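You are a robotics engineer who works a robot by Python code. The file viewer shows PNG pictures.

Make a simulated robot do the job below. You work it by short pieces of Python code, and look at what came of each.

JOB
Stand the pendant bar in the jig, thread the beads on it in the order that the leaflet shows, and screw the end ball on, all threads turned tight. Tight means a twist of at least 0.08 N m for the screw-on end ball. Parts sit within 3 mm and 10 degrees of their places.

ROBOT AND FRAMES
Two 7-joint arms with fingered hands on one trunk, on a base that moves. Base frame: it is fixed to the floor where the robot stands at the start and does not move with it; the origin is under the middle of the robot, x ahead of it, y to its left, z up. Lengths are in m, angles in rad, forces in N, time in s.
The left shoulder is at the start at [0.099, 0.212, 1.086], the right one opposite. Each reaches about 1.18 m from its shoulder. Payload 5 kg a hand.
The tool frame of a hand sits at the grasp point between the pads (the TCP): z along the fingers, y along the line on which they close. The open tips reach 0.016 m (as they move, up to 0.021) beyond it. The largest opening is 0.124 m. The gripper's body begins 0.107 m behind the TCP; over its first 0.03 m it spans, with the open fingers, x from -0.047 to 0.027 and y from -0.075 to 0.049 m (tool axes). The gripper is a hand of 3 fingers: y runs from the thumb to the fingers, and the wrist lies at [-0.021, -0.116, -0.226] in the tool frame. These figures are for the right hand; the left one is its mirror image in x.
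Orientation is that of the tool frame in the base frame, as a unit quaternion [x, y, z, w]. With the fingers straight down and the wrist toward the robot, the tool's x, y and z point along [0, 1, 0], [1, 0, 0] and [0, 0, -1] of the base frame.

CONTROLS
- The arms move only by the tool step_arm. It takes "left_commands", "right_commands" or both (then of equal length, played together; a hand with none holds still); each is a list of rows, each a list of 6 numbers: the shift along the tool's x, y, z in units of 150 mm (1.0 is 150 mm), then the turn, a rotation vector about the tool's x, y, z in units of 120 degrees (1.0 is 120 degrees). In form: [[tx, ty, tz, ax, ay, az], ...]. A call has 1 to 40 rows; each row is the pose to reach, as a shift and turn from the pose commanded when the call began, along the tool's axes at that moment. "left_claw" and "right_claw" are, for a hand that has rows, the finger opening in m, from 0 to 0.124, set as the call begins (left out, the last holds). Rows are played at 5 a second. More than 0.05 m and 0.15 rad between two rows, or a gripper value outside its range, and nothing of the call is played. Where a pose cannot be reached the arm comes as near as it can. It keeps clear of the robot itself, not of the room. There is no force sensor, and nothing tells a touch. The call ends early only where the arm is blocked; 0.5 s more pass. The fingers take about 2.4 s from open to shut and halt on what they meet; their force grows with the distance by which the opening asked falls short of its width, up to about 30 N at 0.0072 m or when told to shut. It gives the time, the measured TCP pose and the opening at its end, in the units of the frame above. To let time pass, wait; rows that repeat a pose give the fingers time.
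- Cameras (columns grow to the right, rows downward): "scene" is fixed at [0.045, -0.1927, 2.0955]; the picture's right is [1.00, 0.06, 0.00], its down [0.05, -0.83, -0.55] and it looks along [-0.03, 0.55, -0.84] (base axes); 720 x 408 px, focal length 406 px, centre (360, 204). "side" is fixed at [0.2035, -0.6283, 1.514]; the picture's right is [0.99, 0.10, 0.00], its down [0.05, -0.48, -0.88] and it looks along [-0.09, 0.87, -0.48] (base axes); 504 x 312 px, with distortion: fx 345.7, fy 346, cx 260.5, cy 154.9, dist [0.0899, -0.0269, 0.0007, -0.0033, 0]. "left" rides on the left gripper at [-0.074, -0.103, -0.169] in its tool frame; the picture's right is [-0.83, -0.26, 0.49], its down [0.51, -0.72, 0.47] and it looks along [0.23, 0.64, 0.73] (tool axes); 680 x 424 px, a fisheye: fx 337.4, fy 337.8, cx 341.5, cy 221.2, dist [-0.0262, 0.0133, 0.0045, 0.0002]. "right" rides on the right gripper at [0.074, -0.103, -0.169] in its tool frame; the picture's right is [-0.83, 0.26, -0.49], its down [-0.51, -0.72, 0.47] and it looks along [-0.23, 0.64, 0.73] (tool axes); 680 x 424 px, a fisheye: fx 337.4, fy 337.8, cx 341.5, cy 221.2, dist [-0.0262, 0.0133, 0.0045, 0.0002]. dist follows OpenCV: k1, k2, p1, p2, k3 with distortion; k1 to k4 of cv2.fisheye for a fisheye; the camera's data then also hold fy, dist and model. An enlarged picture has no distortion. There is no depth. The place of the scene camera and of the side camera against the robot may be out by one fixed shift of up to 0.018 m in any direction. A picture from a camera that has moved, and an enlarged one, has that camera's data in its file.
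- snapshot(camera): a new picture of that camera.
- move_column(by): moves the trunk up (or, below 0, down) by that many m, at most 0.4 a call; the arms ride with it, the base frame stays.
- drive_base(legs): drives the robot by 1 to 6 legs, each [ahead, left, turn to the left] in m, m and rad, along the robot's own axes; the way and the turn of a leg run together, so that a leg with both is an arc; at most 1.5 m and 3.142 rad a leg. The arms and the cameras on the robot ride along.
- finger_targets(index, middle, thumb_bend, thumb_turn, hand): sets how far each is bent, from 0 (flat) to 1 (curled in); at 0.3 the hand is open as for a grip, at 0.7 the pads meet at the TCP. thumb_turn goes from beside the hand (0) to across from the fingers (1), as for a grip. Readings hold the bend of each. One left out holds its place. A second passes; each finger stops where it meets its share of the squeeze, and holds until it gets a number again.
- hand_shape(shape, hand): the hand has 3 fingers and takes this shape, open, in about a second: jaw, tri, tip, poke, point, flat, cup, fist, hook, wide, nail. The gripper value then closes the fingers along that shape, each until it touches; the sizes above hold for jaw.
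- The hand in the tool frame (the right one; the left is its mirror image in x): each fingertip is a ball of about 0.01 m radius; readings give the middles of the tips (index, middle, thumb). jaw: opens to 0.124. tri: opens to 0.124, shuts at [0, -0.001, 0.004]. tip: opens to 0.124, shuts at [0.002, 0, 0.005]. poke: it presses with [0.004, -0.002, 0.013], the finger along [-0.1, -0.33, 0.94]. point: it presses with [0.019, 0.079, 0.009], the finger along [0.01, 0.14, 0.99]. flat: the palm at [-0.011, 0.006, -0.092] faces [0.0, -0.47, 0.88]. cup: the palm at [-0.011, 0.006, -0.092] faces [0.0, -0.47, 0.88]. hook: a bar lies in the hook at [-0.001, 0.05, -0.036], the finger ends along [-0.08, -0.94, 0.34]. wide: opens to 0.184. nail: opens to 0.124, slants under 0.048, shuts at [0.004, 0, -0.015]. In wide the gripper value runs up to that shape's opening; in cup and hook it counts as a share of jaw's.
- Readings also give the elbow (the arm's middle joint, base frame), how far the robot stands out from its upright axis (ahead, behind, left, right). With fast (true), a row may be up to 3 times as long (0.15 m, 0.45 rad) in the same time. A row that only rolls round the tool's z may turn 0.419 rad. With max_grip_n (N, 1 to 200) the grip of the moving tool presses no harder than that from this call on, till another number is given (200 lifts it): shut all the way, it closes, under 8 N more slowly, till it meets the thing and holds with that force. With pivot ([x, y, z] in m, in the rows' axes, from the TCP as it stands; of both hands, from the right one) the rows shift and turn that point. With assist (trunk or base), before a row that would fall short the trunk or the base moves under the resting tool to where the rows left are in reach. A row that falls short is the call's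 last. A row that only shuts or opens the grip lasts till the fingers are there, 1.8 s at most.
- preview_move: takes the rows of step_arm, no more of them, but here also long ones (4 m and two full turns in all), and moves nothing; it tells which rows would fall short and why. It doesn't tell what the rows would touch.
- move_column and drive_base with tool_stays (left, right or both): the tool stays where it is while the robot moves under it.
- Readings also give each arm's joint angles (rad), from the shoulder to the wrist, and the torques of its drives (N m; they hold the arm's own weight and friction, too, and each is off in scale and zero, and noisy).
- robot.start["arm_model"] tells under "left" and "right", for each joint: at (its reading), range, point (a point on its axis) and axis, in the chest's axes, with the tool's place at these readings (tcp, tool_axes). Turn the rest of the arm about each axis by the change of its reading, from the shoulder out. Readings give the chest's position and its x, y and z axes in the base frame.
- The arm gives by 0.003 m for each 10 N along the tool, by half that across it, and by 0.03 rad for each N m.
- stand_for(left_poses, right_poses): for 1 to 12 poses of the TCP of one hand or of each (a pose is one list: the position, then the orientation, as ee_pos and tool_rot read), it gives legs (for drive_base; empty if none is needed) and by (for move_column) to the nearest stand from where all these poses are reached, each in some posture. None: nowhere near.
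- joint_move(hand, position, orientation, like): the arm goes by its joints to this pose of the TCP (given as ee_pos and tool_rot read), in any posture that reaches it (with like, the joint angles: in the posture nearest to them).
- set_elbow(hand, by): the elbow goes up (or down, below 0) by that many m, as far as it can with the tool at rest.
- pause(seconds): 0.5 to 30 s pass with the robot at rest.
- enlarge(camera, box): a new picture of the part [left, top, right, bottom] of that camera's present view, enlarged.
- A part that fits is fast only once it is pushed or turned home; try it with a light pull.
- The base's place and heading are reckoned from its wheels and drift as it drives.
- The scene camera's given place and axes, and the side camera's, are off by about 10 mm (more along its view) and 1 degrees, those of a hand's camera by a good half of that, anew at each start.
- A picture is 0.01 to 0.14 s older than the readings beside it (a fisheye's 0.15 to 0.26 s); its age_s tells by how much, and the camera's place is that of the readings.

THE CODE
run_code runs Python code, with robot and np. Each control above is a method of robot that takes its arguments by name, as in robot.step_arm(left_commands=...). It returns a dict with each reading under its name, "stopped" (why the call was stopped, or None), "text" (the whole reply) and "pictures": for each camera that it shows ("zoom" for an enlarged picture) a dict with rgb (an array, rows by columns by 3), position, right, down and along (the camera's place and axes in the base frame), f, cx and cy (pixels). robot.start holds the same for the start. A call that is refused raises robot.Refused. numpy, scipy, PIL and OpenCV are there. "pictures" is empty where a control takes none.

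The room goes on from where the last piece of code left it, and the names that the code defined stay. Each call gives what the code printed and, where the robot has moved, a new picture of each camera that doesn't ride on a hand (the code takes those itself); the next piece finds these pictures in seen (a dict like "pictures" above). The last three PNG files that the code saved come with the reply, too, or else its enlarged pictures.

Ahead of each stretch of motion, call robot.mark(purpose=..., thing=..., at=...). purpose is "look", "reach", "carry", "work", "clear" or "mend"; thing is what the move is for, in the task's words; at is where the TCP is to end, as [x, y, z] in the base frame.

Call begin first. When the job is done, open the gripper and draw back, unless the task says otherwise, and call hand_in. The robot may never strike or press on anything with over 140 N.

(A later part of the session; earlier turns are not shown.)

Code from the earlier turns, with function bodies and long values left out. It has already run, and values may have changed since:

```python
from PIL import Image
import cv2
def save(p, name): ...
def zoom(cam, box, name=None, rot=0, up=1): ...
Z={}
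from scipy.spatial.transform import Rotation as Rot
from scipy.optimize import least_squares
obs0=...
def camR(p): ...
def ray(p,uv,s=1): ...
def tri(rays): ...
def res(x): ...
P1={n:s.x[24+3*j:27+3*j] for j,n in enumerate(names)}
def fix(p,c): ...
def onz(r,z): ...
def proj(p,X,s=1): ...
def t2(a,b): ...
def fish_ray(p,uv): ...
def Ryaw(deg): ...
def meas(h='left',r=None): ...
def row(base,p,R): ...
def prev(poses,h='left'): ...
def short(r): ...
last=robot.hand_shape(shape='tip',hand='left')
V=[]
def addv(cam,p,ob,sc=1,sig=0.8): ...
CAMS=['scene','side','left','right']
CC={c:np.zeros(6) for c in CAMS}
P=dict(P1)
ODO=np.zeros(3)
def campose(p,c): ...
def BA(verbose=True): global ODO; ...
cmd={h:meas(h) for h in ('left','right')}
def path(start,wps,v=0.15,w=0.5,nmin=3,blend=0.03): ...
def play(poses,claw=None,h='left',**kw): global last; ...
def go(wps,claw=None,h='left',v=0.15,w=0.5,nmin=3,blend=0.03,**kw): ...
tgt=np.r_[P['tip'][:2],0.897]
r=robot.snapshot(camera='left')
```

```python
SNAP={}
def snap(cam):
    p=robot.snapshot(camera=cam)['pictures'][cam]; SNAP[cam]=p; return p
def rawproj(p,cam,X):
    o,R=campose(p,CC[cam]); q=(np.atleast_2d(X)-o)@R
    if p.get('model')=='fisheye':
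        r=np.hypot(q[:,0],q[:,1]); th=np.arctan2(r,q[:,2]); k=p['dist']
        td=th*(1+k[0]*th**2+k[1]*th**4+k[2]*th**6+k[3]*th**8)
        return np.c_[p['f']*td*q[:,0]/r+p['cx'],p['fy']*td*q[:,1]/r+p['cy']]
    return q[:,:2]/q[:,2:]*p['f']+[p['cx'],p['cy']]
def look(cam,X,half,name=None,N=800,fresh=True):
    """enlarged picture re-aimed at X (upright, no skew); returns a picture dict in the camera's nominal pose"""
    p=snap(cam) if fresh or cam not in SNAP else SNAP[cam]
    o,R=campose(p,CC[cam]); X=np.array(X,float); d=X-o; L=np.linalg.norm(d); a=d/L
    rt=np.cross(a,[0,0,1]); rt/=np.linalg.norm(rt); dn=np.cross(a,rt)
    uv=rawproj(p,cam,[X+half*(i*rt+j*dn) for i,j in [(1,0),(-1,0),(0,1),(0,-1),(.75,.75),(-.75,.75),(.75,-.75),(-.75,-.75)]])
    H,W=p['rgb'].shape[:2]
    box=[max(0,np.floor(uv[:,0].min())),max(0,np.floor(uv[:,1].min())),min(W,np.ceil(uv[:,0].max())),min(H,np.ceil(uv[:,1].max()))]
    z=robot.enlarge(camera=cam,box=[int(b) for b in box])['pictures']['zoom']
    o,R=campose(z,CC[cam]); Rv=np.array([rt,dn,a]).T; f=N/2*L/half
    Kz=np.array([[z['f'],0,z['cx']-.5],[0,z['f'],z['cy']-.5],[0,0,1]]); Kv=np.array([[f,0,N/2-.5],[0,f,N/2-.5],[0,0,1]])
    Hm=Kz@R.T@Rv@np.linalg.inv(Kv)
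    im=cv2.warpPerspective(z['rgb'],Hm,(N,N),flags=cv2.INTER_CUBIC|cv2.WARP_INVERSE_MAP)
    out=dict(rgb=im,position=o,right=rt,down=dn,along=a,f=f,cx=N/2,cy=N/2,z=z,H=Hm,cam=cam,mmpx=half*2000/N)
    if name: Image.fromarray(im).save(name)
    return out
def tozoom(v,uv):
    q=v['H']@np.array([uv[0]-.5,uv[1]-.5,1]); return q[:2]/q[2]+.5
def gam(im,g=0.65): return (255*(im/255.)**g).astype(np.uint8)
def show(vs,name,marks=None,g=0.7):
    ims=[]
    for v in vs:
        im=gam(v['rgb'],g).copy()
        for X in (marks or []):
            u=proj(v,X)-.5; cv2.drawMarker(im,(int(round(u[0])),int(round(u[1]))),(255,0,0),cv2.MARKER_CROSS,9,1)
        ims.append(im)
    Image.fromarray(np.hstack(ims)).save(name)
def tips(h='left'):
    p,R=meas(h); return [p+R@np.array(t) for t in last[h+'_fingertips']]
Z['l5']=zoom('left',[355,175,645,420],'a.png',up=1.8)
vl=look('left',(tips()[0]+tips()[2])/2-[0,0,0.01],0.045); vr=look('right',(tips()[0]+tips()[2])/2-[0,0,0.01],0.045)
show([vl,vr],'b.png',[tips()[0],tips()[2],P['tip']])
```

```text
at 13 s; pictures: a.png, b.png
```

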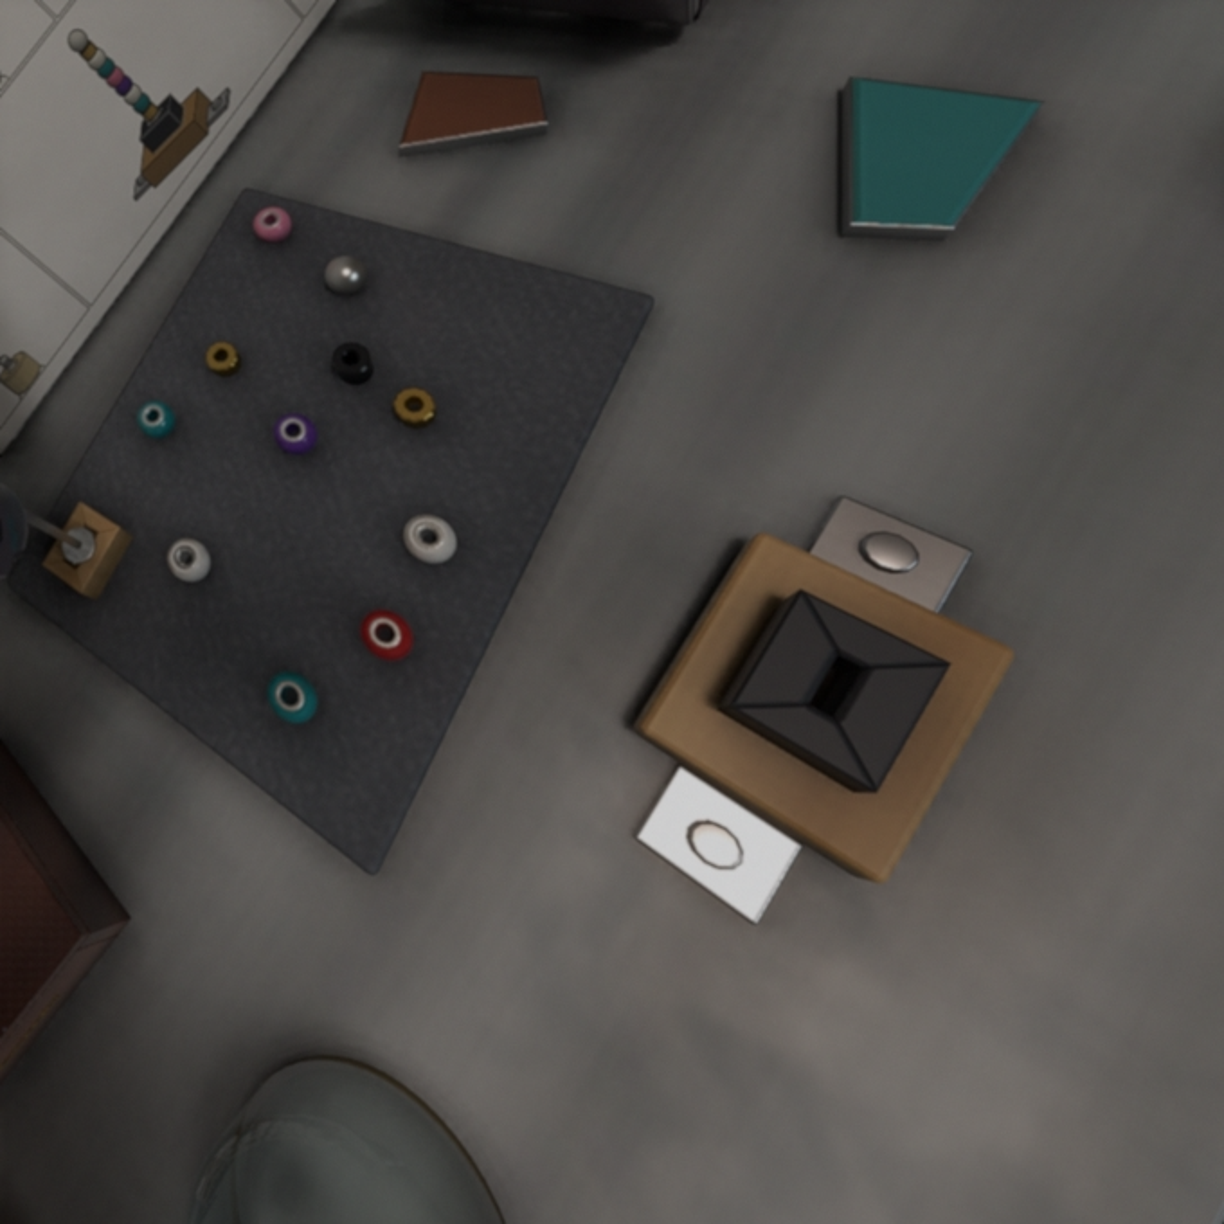

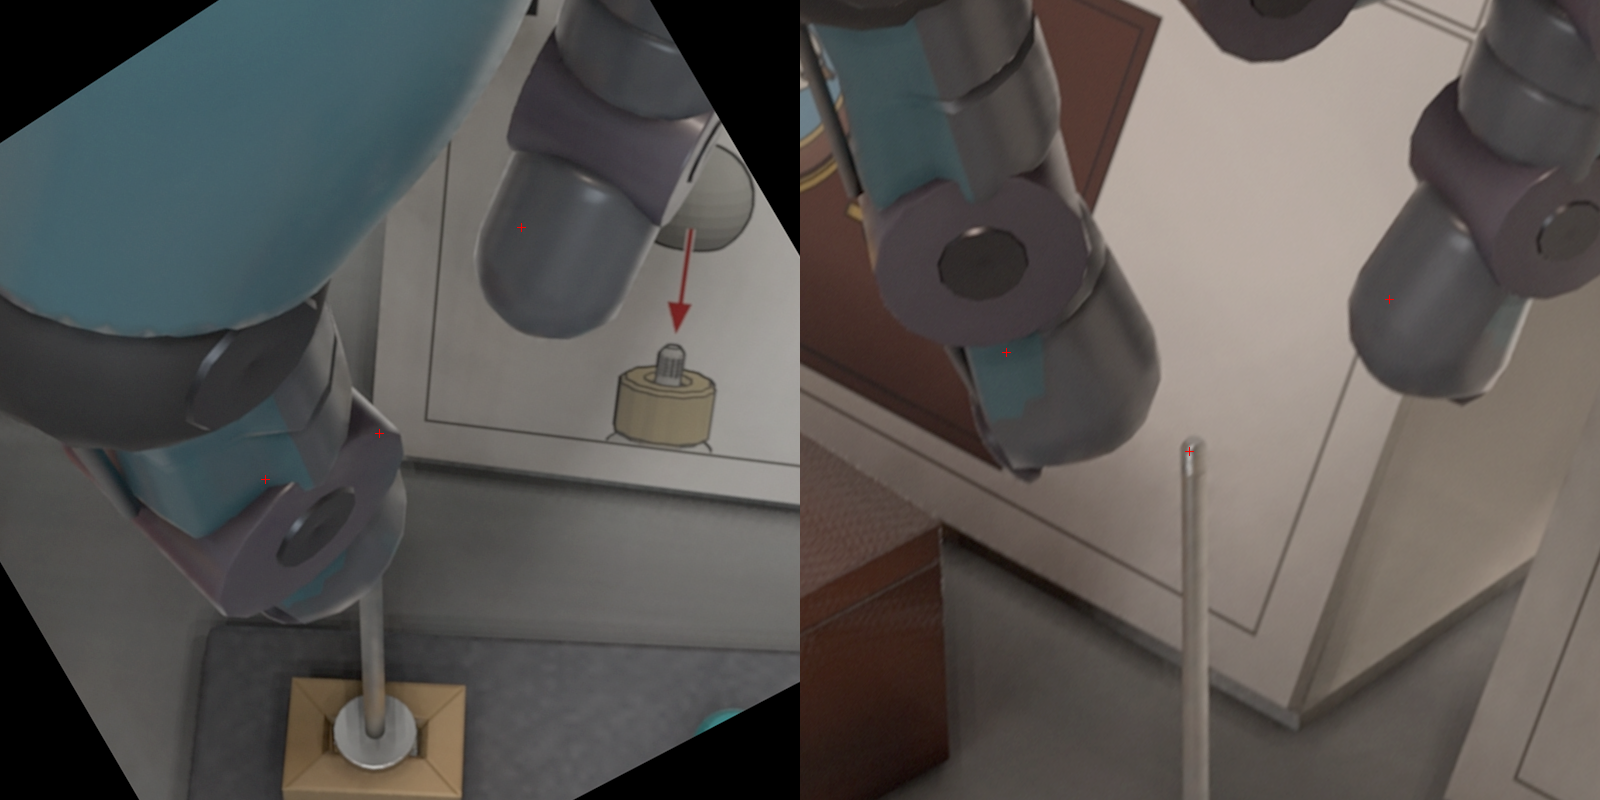

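```python
def circ(pts):
    pts=np.array(pts,float); A=np.c_[2*pts,np.ones(len(pts))]; s=np.linalg.lstsq(A,(pts**2).sum(1),rcond=None)[0]
    return s[:2],np.sqrt(s[2]+s[0]**2+s[1]**2)
KN={}
def addlook(v,ob,known={},sigmm=0.15):
    z=v['z']; L=0.3
    o={n:tozoom(v,uv) for n,uv in ob.items()}
    for n,(X,uv) in known.items():
        nn='k%d'%len(KN); KN[nn]=np.array(X); P[nn]=np.array(X); o[nn]=tozoom(v,uv)
    c=tozoom(v,(v['cx'],v['cy'])); sc=np.mean([np.linalg.norm(tozoom(v,(v['cx']+1,v['cy']))-c),np.linalg.norm(tozoom(v,(v['cx'],v['cy']+1))-c)])
    V.append(dict(cam=v['cam'],p=z,ep=1,sig=sigmm/v['mmpx']*sc,obs=o))
def BA(verbose=True):
    global ODO
    nm=sorted({n for v in V for n in v['obs']}); idx={n:i for i,n in enumerate(nm)}
    for n in nm:
        if n not in P: P[n]=tri([ray(v['p'],v['obs'][n]) for v in V if n in v['obs']])
    nv=len(V); o1=27; o2=o1+6*nv; kn=[n for n in nm if n in KN]
    def f(x,det=False):
        r=[]; X=x[o2:].reshape(-1,3); out=[]
        for i,c in enumerate(CAMS):
            sp,sr=(0.012,0.012) if i<2 else (0.0035,0.006)
            r+=[x[6*i:6*i+3]/sp,x[6*i+3:6*i+6]/sr]
        r.append(x[24:27]/[0.005,0.005,0.008])
        for n in kn: r.append((X[idx[n]]-KN[n])/0.0004)
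        for k,v in enumerate(V):
            i=CAMS.index(v['cam']); e=x[o1+6*k:o1+6*k+6]
            r+=[e[:3]/0.0003,e[3:]/0.0012]
            o,R=campose(v['p'],x[6*i:6*i+6]+e)
            if v['ep']==0:
                Rz=Rot.from_euler('z',x[26]).as_matrix(); c0=np.array([0.5,0.35,0]); o=Rz@(o-c0)+c0+[x[24],x[25],0]; R=Rz@R
            q=(X[[idx[n] for n in v['obs']]]-o)@R; p=v['p']
            d=(q[:,:2]/q[:,2:]*p['f']+[p['cx'],p['cy']]-np.array(list(v['obs'].values())))
            r.append(d.ravel()/v['sig']); out.append(d/v['sig'])
        return out if det else np.concatenate(r)
    x0=np.concatenate([CC[c] for c in CAMS]+[ODO,np.zeros(6*nv)]+[P[n] for n in nm])
    s=least_squares(f,x0,x_scale=0.001)
    for i,c in enumerate(CAMS): CC[c]=s.x[6*i:6*i+6]
    ODO=s.x[24:27]
    for n in nm: P[n]=s.x[o2+3*idx[n]:o2+3*idx[n]+3]
    for k,v in enumerate(V): v['e']=s.x[o1+6*k:o1+6*k+6]
    if verbose:
        print('cost',s.cost,'odo',ODO)
        for c in CAMS: print(c,CC[c])
        for v,d in zip(V,f(s.x,True)): print(v['cam'],'rms',np.sqrt((d**2).mean()).round(2),'worst',list(v['obs'])[np.abs(d).max(1).argmax()],np.abs(d).max().round(1),(v['e']*1000).round(2))
        print('known',[((P[n]-KN[n])*1000).round(1) for n in kn])
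addv('left',Z['l5'],dict(tealA=(290,696),red=(385,633),whiteA=(428,535),whiteB=(185,556),tealB=(152,415),purple=(293,430),goldA=(220,355),goldB=(413,403),black=(350,357),pink=(270,218),ball=(344,275),slot=(840,683),m1=(375,874),m3=(246,188),m4=(655,296),j1=(876,790),j2=(733,706),j3=(800,592),j4=(949,663),sc1=(715,844),sc2=(889,551),collar=(78,545)),1.8)
il=circ([(476,258),(482,290),(497,315),(522,333),(552,338),(582,333),(606,318),(622,296)])
ir=circ(np.array([(1349,305),(1353,340),(1370,372),(1400,395),(1435,400),(1475,392),(1500,372),(1512,345)])-[800,0])
tr=circ(np.array([(1160,365),(1155,400),(1140,430),(1112,452),(1075,463),(1040,466),(1147,320)])-[800,0])
print(il,ir,tr)
T=tips()
addlook(vl,dict(collar=(375,731)),dict(i=(T[0],il[0]),t=(T[2],(300,510))))
addlook(vr,dict(tip=(393,447)),dict(i=(T[0],ir[0]),t=(T[2],tr[0])))
BA()
for n in P: print(n,P[n])
```

```text
(array([553.0398, 261.7733]), np.float64(76.99003345881873)) (array([633.8117, 316.6944]), np.float64(84.7584741912503)) (array([261.6946, 368.1989]), np.float64(98.34045966254057))
cost 63.72780273540326 odo [ 0.0017 -0.0006 -0.0027]
scene [-0.0006  0.0059  0.0162  0.01    0.0234  0.0076]
side [ 0.0064 -0.003   0.0123 -0.0146 -0.008  -0.0034]
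left [-0.003  -0.0031 -0.005  -0.0056  0.0068  0.0085]
right [-0.005  -0.0017 -0.0017  0.0023 -0.0044 -0.0035]
scene rms 0.49 worst j2 1.4 [-0.    0.    0.01  0.1   0.23  0.08]
side rms 0.64 worst j2 2.3 [ 0.   -0.    0.01 -0.15 -0.08 -0.03]
left rms 0.52 worst j2 1.7 [ 0.06  0.01 -0.15 -0.72  0.37 -0.29]
right rms 0.61 worst purple 1.6 [-0.02 -0.12  0.07 -0.18  0.54  1.18]
left rms 0.42 worst tip 1.1 [ 0.02  0.07  0.07 -0.58 -0.26 -0.24]
right rms 0.6 worst m4 1.7 [ 0.05  0.02 -0.05  0.55 -0.24 -0.6 ]
left rms 0.6 worst slot 2.0 [-0.01  0.06  0.06  0.73  0.38  0.86]
left rms 0.32 worst k0 0.5 [-0.1  -0.17 -0.01  0.34 -0.22  0.01]
right rms 0.47 worst k3 0.7 [-0.07  0.09 -0.03 -0.27 -0.47 -0.72]
known [array([-0.5, -0.1, -0.4]), array([-0.1,  0.2, -0. ]), array([-0.1,  0.2,  0.1]), array([ 0.7, -0.3,  0.3])]
ball [0.5468 0.3101 0.7909]
black [0.5231 0.3358 0.797 ]
collar [0.546  0.4471 0.8014]
goldA [0.5596 0.3613 0.7937]
goldB [0.4996 0.3364 0.794 ]
j1 [0.3809 0.3546 0.8111]
j2 [0.4038 0.358  0.8102]
j3 [0.4084 0.327  0.8108]
j4 [0.3851 0.3236 0.8107]
m1 [0.4293 0.4475 0.7843]
m2 [0.5638 0.4799 0.7836]
m3 [0.6073 0.2971 0.7843]
m4 [0.473  0.2649 0.7847]
pink [0.5828 0.3072 0.7947]
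purple [0.5216 0.3669 0.794 ]
red [0.4633 0.3974 0.7947]
sc1 [0.3885 0.3823 0.7851]
sc2 [0.4004 0.2992 0.7853]
slot [0.3944 0.3408 0.8109]
tealA [0.4698 0.4301 0.7944]
tealB [0.5626 0.3951 0.7945]
tip [0.546  0.447  0.8758]
whiteA [0.4719 0.3673 0.7944]
whiteB [0.5186 0.4232 0.7945]
k0 [0.5676 0.4308 0.8917]
k1 [0.5264 0.4477 0.894 ]
k2 [0.568  0.4311 0.8922]
k3 [0.5273 0.4472 0.8943]
at 13 s; pictures: none, as the robot has not moved
```

```python
def Rt(yaw,tx=0,ty=0): return Ryaw(yaw)@Rot.from_euler('xy',[tx,ty],degrees=True).as_matrix()
def off(h='left'):
    p,R=meas(h); return p-cmd[h][0]
Rg=Rt(-20,-3)
pg=np.array([0.546,0.447,0.847])-Rg@[-0.0015,0,0.005]
o=off()
go([(pg-o+[0,0,0.025],Rg),(pg-o,Rg)],claw=0.012,v=0.06,w=0.3)
print('miss',(meas()[0]-pg)*1000)
def two(X,half=0.03,marks=None,name='b.png',N=800):
    global vl,vr
    vl=look('left',X,half,N=N); vr=look('right',X,half,N=N); show([vl,vr],name,marks)
def show(vs,name,marks=None,g=0.7):
    ims=[]
    for v in vs:
        im=np.ascontiguousarray(gam(v['rgb'],g))
        for X in (marks or []):
            u=proj(v,X)-.5; cv2.drawMarker(im,(int(round(u[0])),int(round(u[1]))),(255,0,0),cv2.MARKER_CROSS,13,2)
        ims.append(im)
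    Image.fromarray(np.hstack(ims)).save(name)
T=tips(); two((T[0]+T[2])/2,0.035,[T[0],T[2],P['tip'],P['collar'],(T[0]+T[2])/2])
```

```text
t 14.9 stopped None pos [0.5448 0.4491 0.8502] err mm [-0.9167 -1.3697 -0.9931] rot err mrad [ 0.0699  4.9423 -0.8129] gap 0.0101 tips [[-0.0032, 0.0153, 0.0046], [0.0126, -0.0031, -0.0568], [-0.0003, -0.0167, 0.0044]]
miss [-1.4671  0.601  -1.7931]
at 15 s; pictures: scene, side, b.png
```

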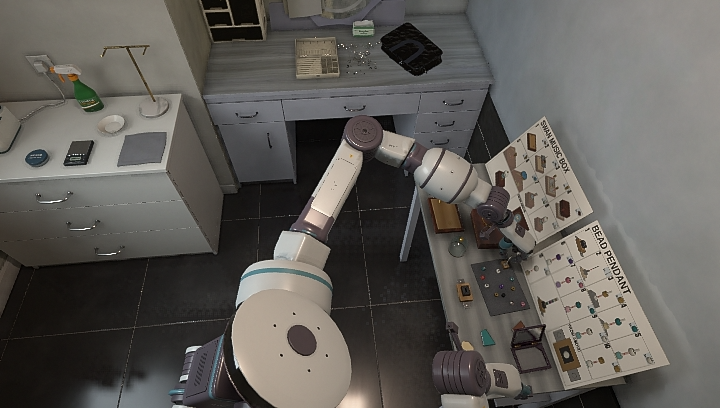

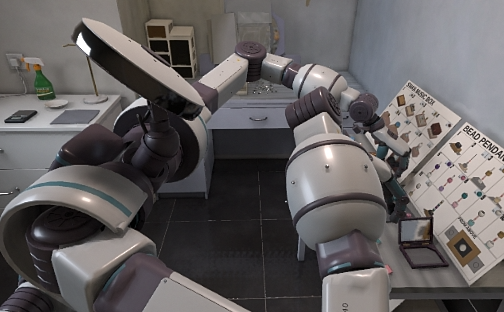

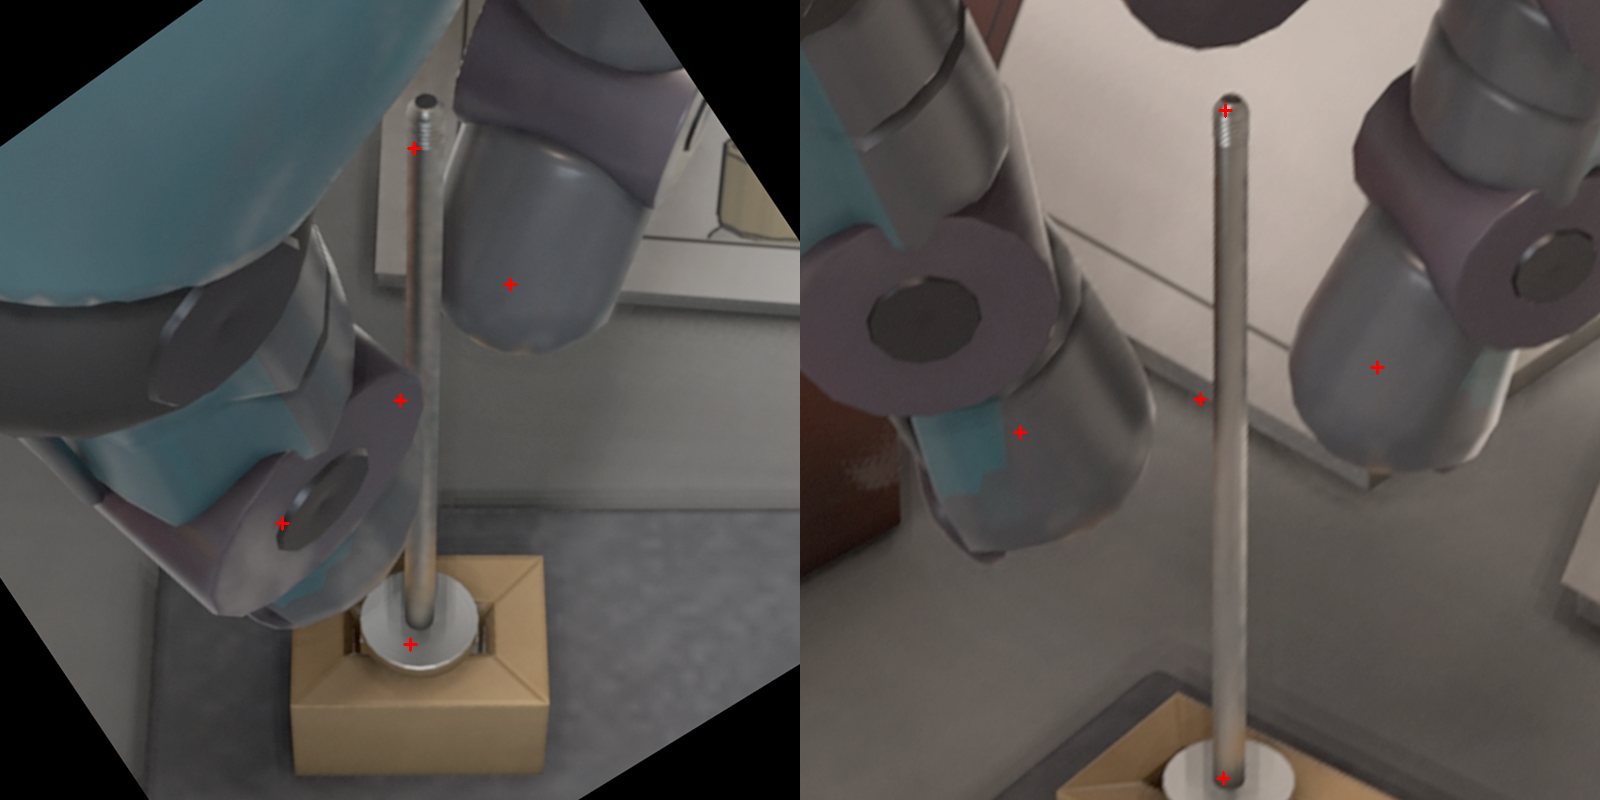

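```python
CT={}
for h in ('left','right'):
    p0,Rq=meas(h,robot.start); pc=robot.start['pictures'][h]; o,Rc=campose(pc,np.zeros(6)); CT[h]=(Rq.T@(o-p0),Rq.T@Rc); print(CT[h])
def toolof(pic,h='left'):
    o,Rc=campose(pic,np.zeros(6)); R=Rc@CT[h][1].T; return o-R@CT[h][0],R
p,R=toolof(vl['z']); print(p,meas()[0],Rot.from_matrix(R@meas()[1].T).as_rotvec()*1000)
for i in range(3):
    p,R=toolof(snap('left')); print(p,Rot.from_matrix(R@meas()[1].T).as_rotvec()*1000)
r=robot.snapshot(camera='left'); print(r.keys()); print(r['text'])
for v in V[-3:]:
    if v['cam']=='left': print(toolof(v['p'])[0])
T=tips(); two((T[0]+T[2])/2,0.035,[T[0],T[2],P['tip'],P['collar'],(T[0]+T[2])/2])
Z['l6']=zoom('left',[355,150,645,420],'a.png',up=1.8)
```

```text
(array([-0.0734, -0.1051, -0.1687]), array([[-0.8309,  0.5058,  0.232 ],
       [-0.2607, -0.7222,  0.6407],
       [ 0.4916,  0.4718,  0.7319]]))
(array([ 0.0726, -0.1027, -0.1679]), array([[-0.8299, -0.5076, -0.2314],
       [ 0.263 , -0.7217,  0.6403],
       [-0.492 ,  0.4705,  0.7325]]))
[0.5467 0.4475 0.8526] [0.5448 0.4491 0.8502] [ 1.6509 -1.053  -0.6823]
[0.5467 0.4475 0.8526] [ 1.6509 -1.053  -0.6823]
[0.5467 0.4475 0.8526] [ 1.6509 -1.053  -0.6823]
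[0.5467 0.4475 0.8526] [ 1.6509 -1.053  -0.6823]
dict_keys(['stopped', 'text', 'taken', 'pictures'])
taken
[0.5476 0.4393 0.8974]
[0.5476 0.4393 0.8974]
at 15 s; pictures: b.png, a.png
```

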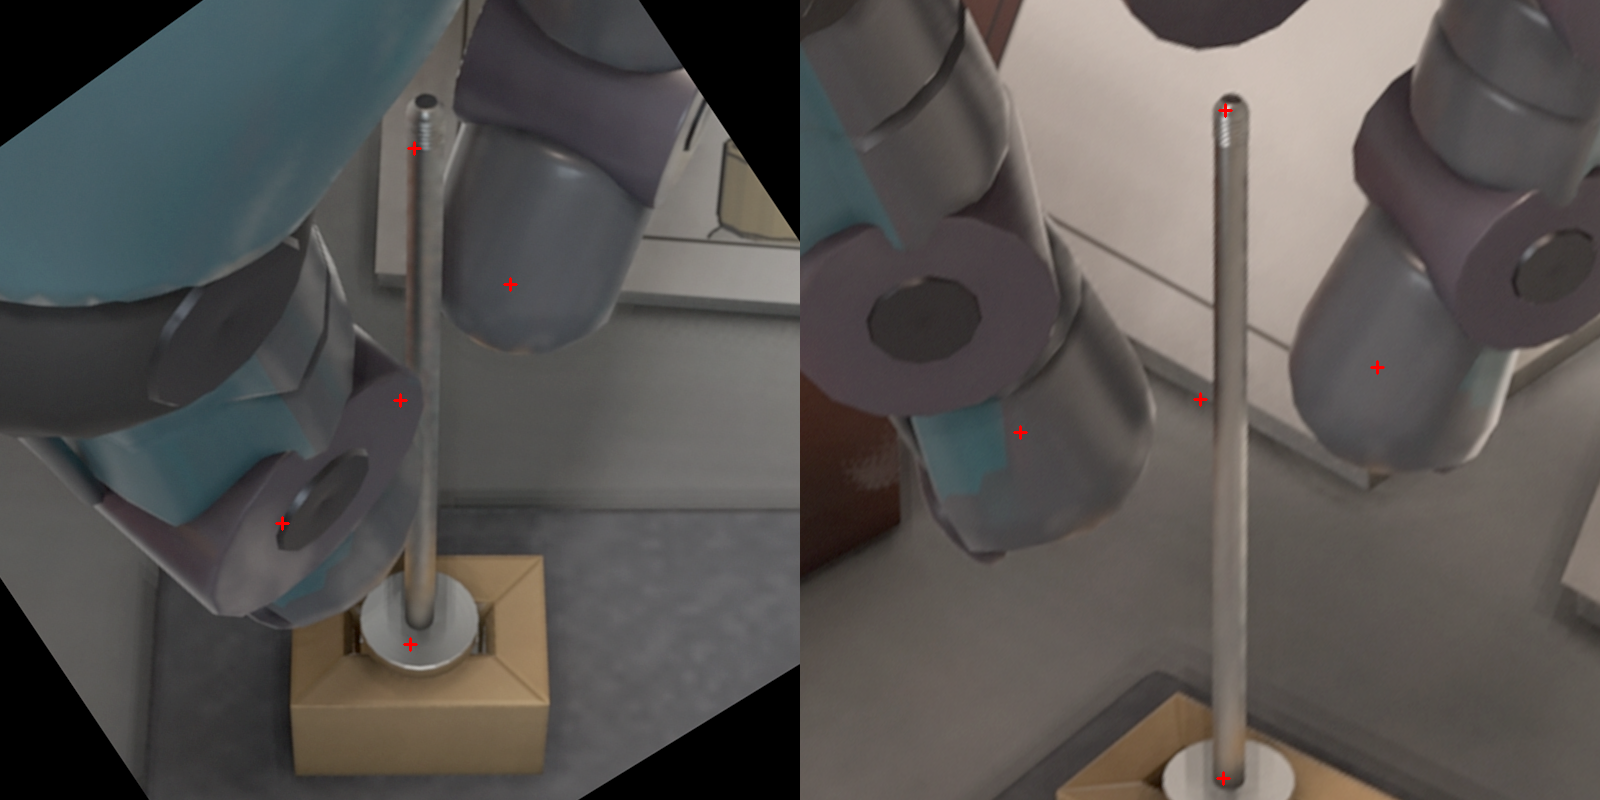

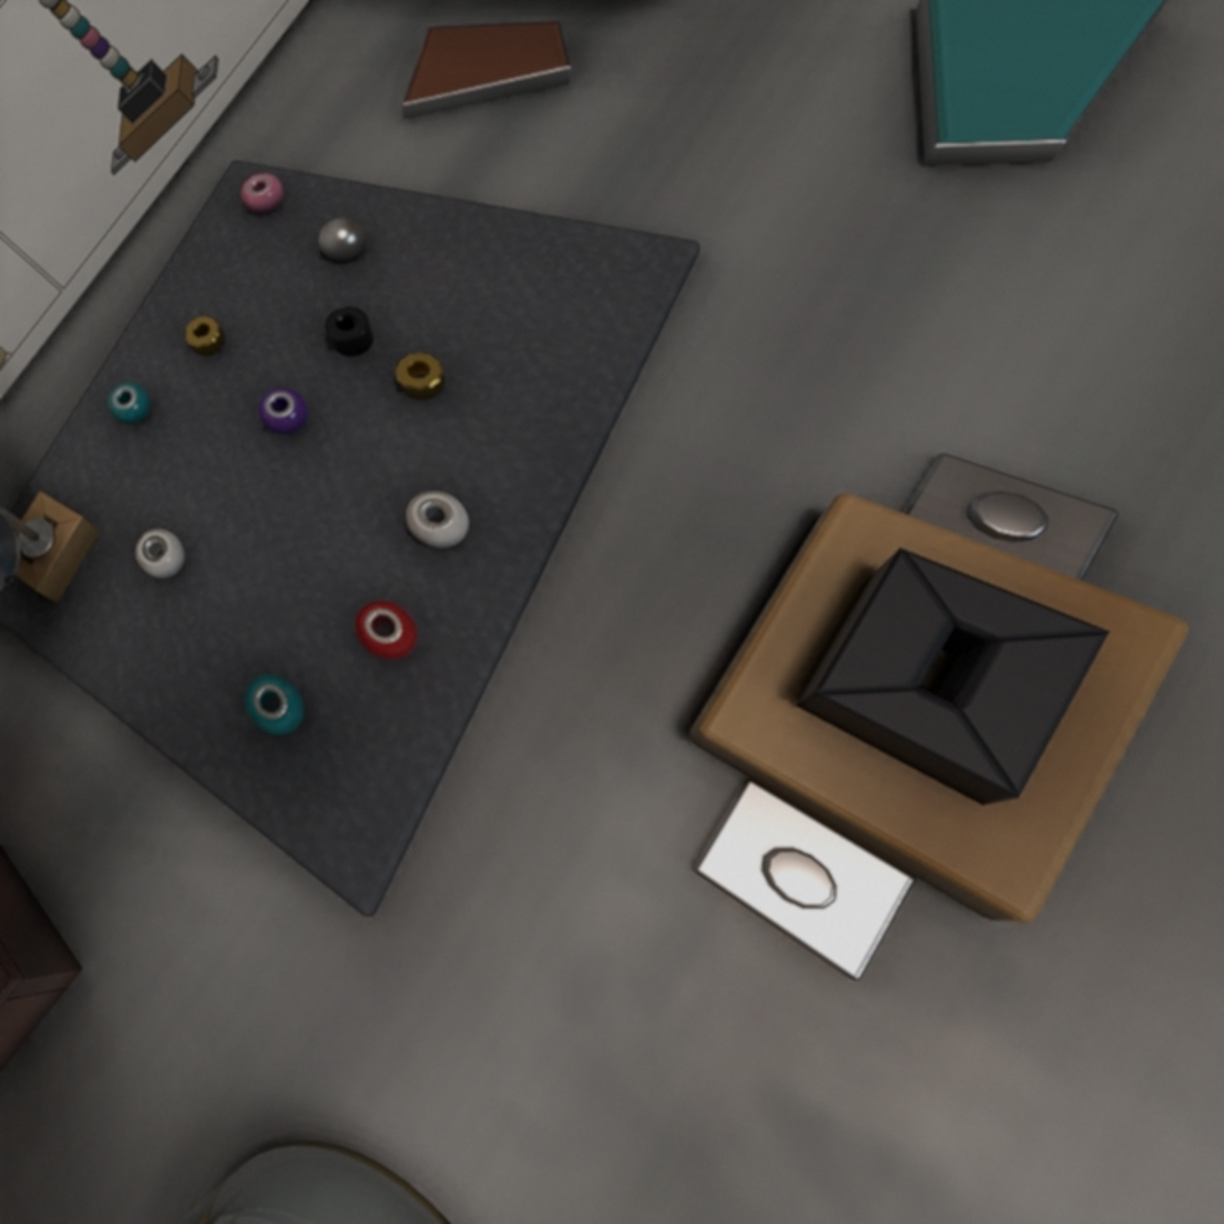

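```python
MOUNT={'left':(np.array([-0.074,-0.103,-0.169]),CT['left'][1]),'right':(np.array([0.074,-0.103,-0.169]),CT['right'][1])}
def toolof(pic,h='left'):
    o,Rc=campose(pic,np.zeros(6)); R=Rc@MOUNT[h][1].T; return o-R@MOUNT[h][0],R
# stations: name -> dict(kind, p, R, sp, sr, e)
ST={}
def station(name,cam,p,R,sp,sr): ST[name]=dict(cam=cam,p=np.array(p,float),R=R,sp=sp,sr=sr,e=np.zeros(6))
for nm_,k in (('scene','s2'),('side','d1')):
    o,R=campose(Z[k],np.zeros(6)); station(nm_,nm_,o,R,0.012,0.015)
station('L0','left',*toolof(Z['l1']),0.003,0.004)
station('R0','right',*toolof(Z['r1'],'right'),0.003,0.004)
station('R','right',[0.353,0.0041,1.0317],toolof(Z['r4'],'right')[1],0.001,0.002)
station('L1','left',(toolof(Z['l4'])[0]+[0.4266,0.4822,1.0613])/2,toolof(Z['l4'])[1],0.0007,0.0015)
station('L2','left',(toolof(Z['l5'])[0]+[0.5485,0.4399,0.8978])/2,toolof(Z['l5'])[1],0.0007,0.0015)
station('L3','left',(toolof(Z['l6'])[0]+[0.5448,0.4491,0.8502])/2,toolof(Z['l6'])[1],0.0007,0.0015)
for v,st in zip(V,['scene','side','L0','R0','L1','R','L2','L2','R']): v['st']=st
TP={'k0':('L2',[-0.0018,0.0215,0.0056]),'k1':('L2',[-0.0003,-0.0232,0.0039])}
V[8]['obs']['k0']=V[8]['obs'].pop('k2'); V[8]['obs']['k1']=V[8]['obs'].pop('k3'); del V[8]['obs']['tip']
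for k in ('k2','k3'): P.pop(k)
HE={'left':CC['left'].copy(),'right':np.zeros(6)}
def toolpose(st,e=None):
    S=ST[st]; e=S['e'] if e is None else e
    return S['p']+e[:3],Rot.from_rotvec(e[3:]).as_matrix()@S['R']
def stcam(st,e=None,he=None):
    p,R=toolpose(st,e); c=ST[st]['cam']
    if c in ('scene','side'): return p,R
    he=(he or HE)[c]; Rc=R@MOUNT[c][1]
    return p+R@MOUNT[c][0]+Rc@he[:3],Rc@Rot.from_rotvec(he[3:]).as_matrix()
def BA(verbose=True):
    nm=sorted({n for v in V for n in v['obs']}); idx={n:i for i,n in enumerate(nm)}
    sts=sorted({v['st'] for v in V}); si={n:i for i,n in enumerate(sts)}
    for n in nm:
        if n not in P:
            if n in TP: p,R=toolpose(TP[n][0]); P[n]=p+R@TP[n][1]
            else:
                rs=[]
                for v in V:
                    if n in v['obs']:
                        o,R=stcam(v['st']); d=R@np.r_[(v['obs'][n]-[v['p']['cx'],v['p']['cy']])/v['p']['f'],1]; rs.append((o,d/np.linalg.norm(d)))
                P[n]=tri(rs)
    o2=12+6*len(sts)
    def f(x,det=False):
        X=x[o2:].reshape(-1,3); E=x[12:o2].reshape(-1,6); he={'left':x[:6],'right':x[6:12]}; out=[]
        r=[x[0:3]/0.004,x[3:6]/0.007,x[6:9]/0.004,x[9:12]/0.007]
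        for n in sts: r+=[E[si[n],:3]/ST[n]['sp'],E[si[n],3:]/ST[n]['sr']]
        for n,(st,t) in TP.items():
            if n in idx:
                p,R=toolpose(st,E[si[st]]); r.append((X[idx[n]]-p-R@t)/0.0004)
        cp={n:stcam(n,E[si[n]],he) for n in sts}
        for v in V:
            o,R=cp[v['st']]; q=(X[[idx[n] for n in v['obs']]]-o)@R; p=v['p']
            d=(q[:,:2]/q[:,2:]*p['f']+[p['cx'],p['cy']]-np.array(list(v['obs'].values())))/v['sig']
            r.append(d.ravel()); out.append(d)
        return out if det else np.concatenate(r)
    x0=np.concatenate([HE['left'],HE['right']]+[ST[n]['e'] for n in sts]+[P[n] for n in nm])
    s=least_squares(f,x0,x_scale=0.001)
    HE['left'],HE['right']=s.x[:6],s.x[6:12]
    for n in sts: ST[n]['e']=s.x[12+6*si[n]:18+6*si[n]]
    for n in nm: P[n]=s.x[o2+3*idx[n]:o2+3*idx[n]+3]
    if verbose:
        print('cost',s.cost,'HE',HE)
        for n in sts: print(n,(ST[n]['e']*1000).round(1))
        for v,d in zip(V,f(s.x,True)): print(v['st'],'rms',np.sqrt((d**2).mean()).round(2),'worst',list(v['obs'])[np.abs(d).max(1).argmax()],np.abs(d).max().round(1))
        for n,(st,t) in TP.items():
            p,R=toolpose(st); print(n,(R.T@(P[n]-p)-t)*1000)
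def addv(st,p,ob,sc=1,sig=0.7): V.append(dict(st=st,cam=ST[st]['cam'],p=p,sig=sig,obs={n:np.array(uv,float)/sc for n,uv in ob.items()}))
def addlook(st,v,ob,sigmm=0.15):
    c=tozoom(v,(v['cx'],v['cy'])); sc=np.mean([np.linalg.norm(tozoom(v,(v['cx']+1,v['cy']))-c),np.linalg.norm(tozoom(v,(v['cx'],v['cy']+1))-c)])
    V.append(dict(st=st,cam=v['cam'],p=v['z'],sig=sigmm/v['mmpx']*sc,obs={n:tozoom(v,uv) for n,uv in ob.items()}))
addv('L3',Z['l6'],dict(tealA=(270,701),red=(383,626),whiteA=(435,514),whiteB=(155,549),tealB=(126,398),purple=(280,404),goldA=(201,329),goldB=(419,370),pink=(259,186),ball=(341,240),m1=(369,915),m3=(234,161),m4=(700,242),j1=(1018,795),j2=(817,693),j3=(902,549),j4=(1107,633),sc1=(799,877),sc2=(1008,514),collar=(35,537)),1.8)
il=circ([(441,290),(455,322),(475,341),(505,351),(540,352),(572,345),(596,331),(612,311)])
ir=circ(np.array([(1290,365),(1294,400),(1310,432),(1338,457),(1375,469),(1420,470),(1465,460),(1492,436),(1506,400)])-[800,0])
tr=circ(np.array([(1154,410),(1149,455),(1135,490),(1105,517),(1065,538),(1020,549),(1145,365)])-[800,0])
print(il,ir,tr)
TP['k2']=('L3',[-0.0032,0.0153,0.0046]); TP['k3']=('L3',[-0.0003,-0.0167,0.0044])
addlook('L3',vl,dict(top=(426,101),collar=(420,620),k2=il[0]))
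addlook('R',vr,dict(top=(432,99),collar=(429,780),k2=ir[0],k3=tr[0]))
BA()
for n in P: print(n,P[n])
p,R=toolpose('L3'); print(p,p-cmd['left'][0])
```

```text
(array([530.1882, 258.6413]), np.float64(96.57804377356125)) (array([601.9236, 362.1864]), np.float64(113.26788035438625)) (array([222.9828, 415.4192]), np.float64(131.94807713600707))
cost 93.68587304617036 HE {'left': array([-0.0013, -0.002 , -0.0066, -0.0069,  0.0029,  0.0046]), 'right': array([-0.0043, -0.0021, -0.0018,  0.0065, -0.0016, -0.0089])}
L0 [ 2.2 -1.1  0.9  1.4  0.5 -0.8]
L1 [-0.3 -0.2  0.4 -0.3  0.   1.3]
L2 [ 0.6 -0.   0.2  1.   1.4 -1.7]
L3 [-0.4  0.1 -0.6 -0.6 -1.1  0.2]
R [-0.1  0.2 -0.  -0.5 -0.8  1.9]
R0 [ 0.9  0.6  0.3  0.3  2.4 -4.6]
scene [ -4.1   2.6 -16.3   9.9 -19.1 -17. ]
side [  5.1  12.5   1.4 -19.5  -4.1  10.1]
scene rms 0.45 worst j2 1.2
side rms 0.62 worst j2 2.2
L0 rms 0.53 worst j2 1.9
R0 rms 0.62 worst purple 1.6
L1 rms 0.44 worst j2 1.2
R rms 0.64 worst j1 1.7
L2 rms 0.64 worst slot 2.1
L2 rms 0.86 worst k1 1.6
R rms 1.32 worst k1 2.1
L3 rms 0.42 worst tealB 1.4
L3 rms 1.37 worst k2 2.2
R rms 1.59 worst k2 2.6
k0 [-0.2475 -0.4392 -0.4468]
k1 [0.0595 0.5485 0.2784]
k2 [-0.3739  0.5031  0.6616]
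k3 [ 0.5266 -0.6038 -0.4517]
ball [0.5473 0.3102 0.7903]
black [0.5234 0.3358 0.7964]
collar [0.546  0.4474 0.8003]
goldA [0.5598 0.3615 0.7931]
goldB [0.4998 0.3362 0.7933]
j1 [0.3806 0.3536 0.8102]
j2 [0.4036 0.3572 0.8094]
j3 [0.4083 0.3261 0.8102]
j4 [0.385  0.3227 0.8099]
m1 [0.4289 0.4474 0.7825]
m2 [0.5637 0.4807 0.7821]
m3 [0.6081 0.2974 0.7837]
m4 [0.4735 0.2644 0.7843]
pink [0.5833 0.3074 0.7942]
purple [0.5218 0.3669 0.7933]
red [0.4631 0.3971 0.7936]
sc1 [0.3882 0.3814 0.7838]
sc2 [0.4005 0.2983 0.7845]
slot [0.3942 0.3399 0.8101]
tealA [0.4696 0.43   0.7931]
tealB [0.5627 0.3953 0.7936]
tip [0.5455 0.4473 0.8755]
whiteA [0.4719 0.367  0.7935]
whiteB [0.5186 0.4235 0.7934]
k0 [0.5668 0.431  0.8924]
k1 [0.5264 0.4478 0.8937]
k2 [0.5583 0.4402 0.8461]
k3 [0.5285 0.4551 0.8458]
top [0.5456 0.4473 0.8768]
[0.5445 0.449  0.8506] [-0.0013 -0.0014 -0.0006]
at 15 s; pictures: none, as the robot has not moved
```

```python
def shift(d,claw=None,n=2,**kw):
    p,R=cmd['left']; d=np.array(d,float)
    return play([(p+d*(i+1)/n,R) for i in range(n)],claw,**kw)
shift([0.0017,0.0003,0],n=1)
play([cmd['left']],claw=0.0,max_grip_n=12)
CC['left']=HE['left']
def look(cam,X,half,name=None,N=800,fresh=True,st=None):
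    p=snap(cam) if fresh or cam not in SNAP else SNAP[cam]
    st=st or {'left':CUR,'right':'R'}.get(cam,cam)
    o,R=stcam(st); X=np.array(X,float); d=X-o; L=np.linalg.norm(d); a=d/L
    rt=np.cross(a,[0,0,1]); rt/=np.linalg.norm(rt); dn=np.cross(a,rt)
    pts=np.array([X+half*(i*rt+j*dn) for i,j in [(1,0),(-1,0),(0,1),(0,-1),(.8,.8),(-.8,.8),(.8,-.8),(-.8,-.8)]])
    q=(pts-o)@R
    if p.get('model')=='fisheye':
        r=np.hypot(q[:,0],q[:,1]); th=np.arctan2(r,q[:,2]); k=p['dist']; td=th*(1+k[0]*th**2+k[1]*th**4+k[2]*th**6+k[3]*th**8)
        uv=np.c_[p['f']*td*q[:,0]/r+p['cx'],p['fy']*td*q[:,1]/r+p['cy']]
    else: uv=q[:,:2]/q[:,2:]*p['f']+[p['cx'],p['cy']]
    H,W=p['rgb'].shape[:2]
    box=[max(0,np.floor(uv[:,0].min())),max(0,np.floor(uv[:,1].min())),min(W,np.ceil(uv[:,0].max())),min(H,np.ceil(uv[:,1].max()))]
    z=robot.enlarge(camera=cam,box=[int(b) for b in box])['pictures']['zoom']
    Rv=np.array([rt,dn,a]).T; f=N/2*L/half
    Kz=np.array([[z['f'],0,z['cx']-.5],[0,z['f'],z['cy']-.5],[0,0,1]]); Kv=np.array([[f,0,N/2-.5],[0,f,N/2-.5],[0,0,1]])
    Hm=Kz@R.T@Rv@np.linalg.inv(Kv)
    im=cv2.warpPerspective(z['rgb'],Hm,(N,N),flags=cv2.INTER_CUBIC|cv2.WARP_INVERSE_MAP)
    out=dict(rgb=im,position=o,right=rt,down=dn,along=a,f=f,cx=N/2,cy=N/2,z=z,H=Hm,cam=cam,mmpx=half*2000/N,st=st)
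    if name: Image.fromarray(im).save(name)
    return out
OFF=np.array([-0.0008,-0.0014,-0.0002])
def here():
    global CUR
    CUR='L%d'%len(ST); pc,Rc=toolof(snap('left')); pm,Rm=meas()
    R=Rot.from_matrix([Rc,Rm]).mean().as_matrix()
    p=0.25*pc+0.25*pm+0.5*(cmd['left'][0]+OFF)
    station(CUR,'left',p,R,0.0006,0.0012); print(CUR,'tool at',p,'read-cmd',((pc+pm)/2-cmd['left'][0])*1000); return p,R
def tips(h='left'):
    p,R=toolpose(CUR); return [p+R@np.array(t) for t in last[h+'_fingertips']]
here()
T=tips(); two([0.546,0.447,0.838],0.04,[T[0],T[2],P['top'],P['collar']])
```

```text
t 15.4 stopped None pos [0.5467 0.4494 0.8521] err mm [-0.7167 -1.3697  0.9069] rot err mrad [ 1.708   6.0894 -0.7829] gap 0.0101 tips [[-0.0032, 0.0153, 0.0046], [0.0126, -0.0031, -0.0568], [-0.0003, -0.0167, 0.0044]]
t 16.3 stopped None pos [0.5465 0.4495 0.8523] err mm [-0.9167 -1.2697  1.1069] rot err mrad [ 1.2169  3.3042 -0.77  ] gap 0.0003 tips [[-0.0044, 0.0088, 0.006], [0.0128, -0.0037, -0.0579], [-0.0004, -0.0104, 0.0044]]
L8 tool at [0.5463 0.4495 0.8513] read-cmd [-1.4743 -1.1923  0.4955]
at 16 s; pictures: scene, side, b.png
```

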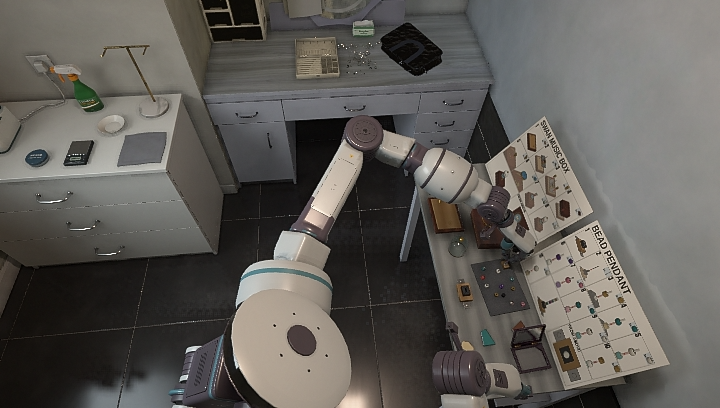

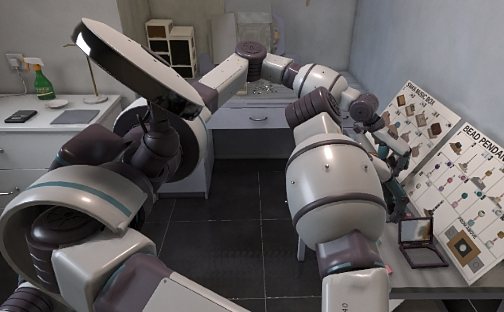

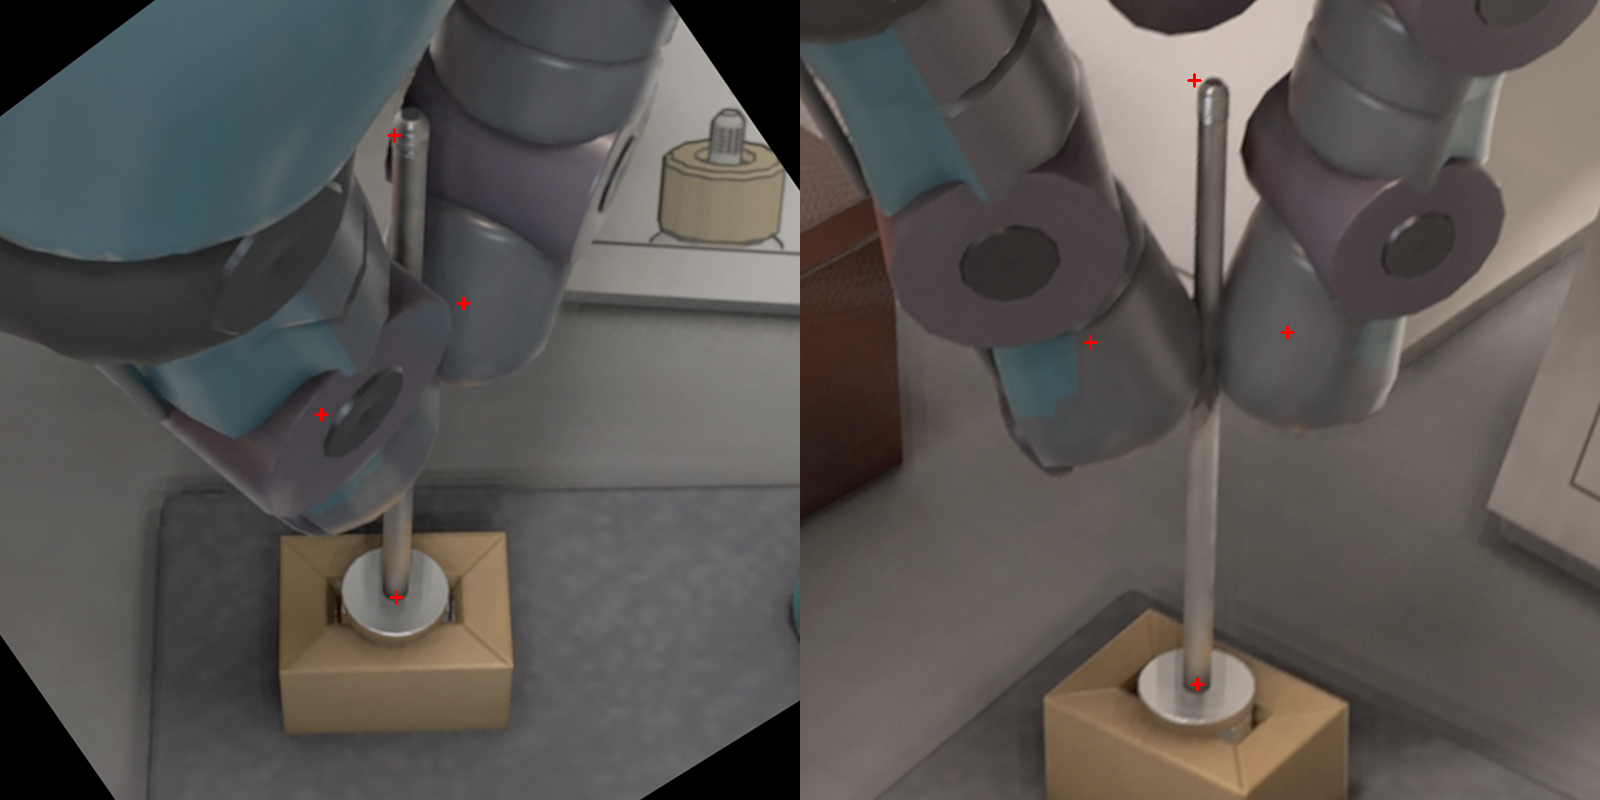

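```python
robot.mark(purpose='carry',thing='pendant bar',at=[0.3945,0.342,0.862])
p,R=cmd['left']
go([(p+[0.0004,0,0.04],R)],v=0.045)
here()
two([0.546,0.447,0.855],0.055,[])
vl2=look('left',[0.546,0.447,0.833],0.018); vr2=look('right',[0.546,0.447,0.833],0.018); show([vl2,vr2],'c.png')
```

```text
t 18.1 stopped None pos [0.5457 0.4503 0.8907] err mm [-2.1167 -0.4697 -0.4931] rot err mrad [ 1.2169  3.3042 -0.77  ] gap 0.0003 tips [[-0.0033, 0.0086, 0.005], [0.0125, -0.0045, -0.0715], [0.0012, -0.0088, 0.0024]]
L9 tool at [0.5462 0.4498 0.8908] read-cmd [-2.5233 -0.5475 -0.5556]
at 18 s; pictures: scene, side, b.png, c.png
```

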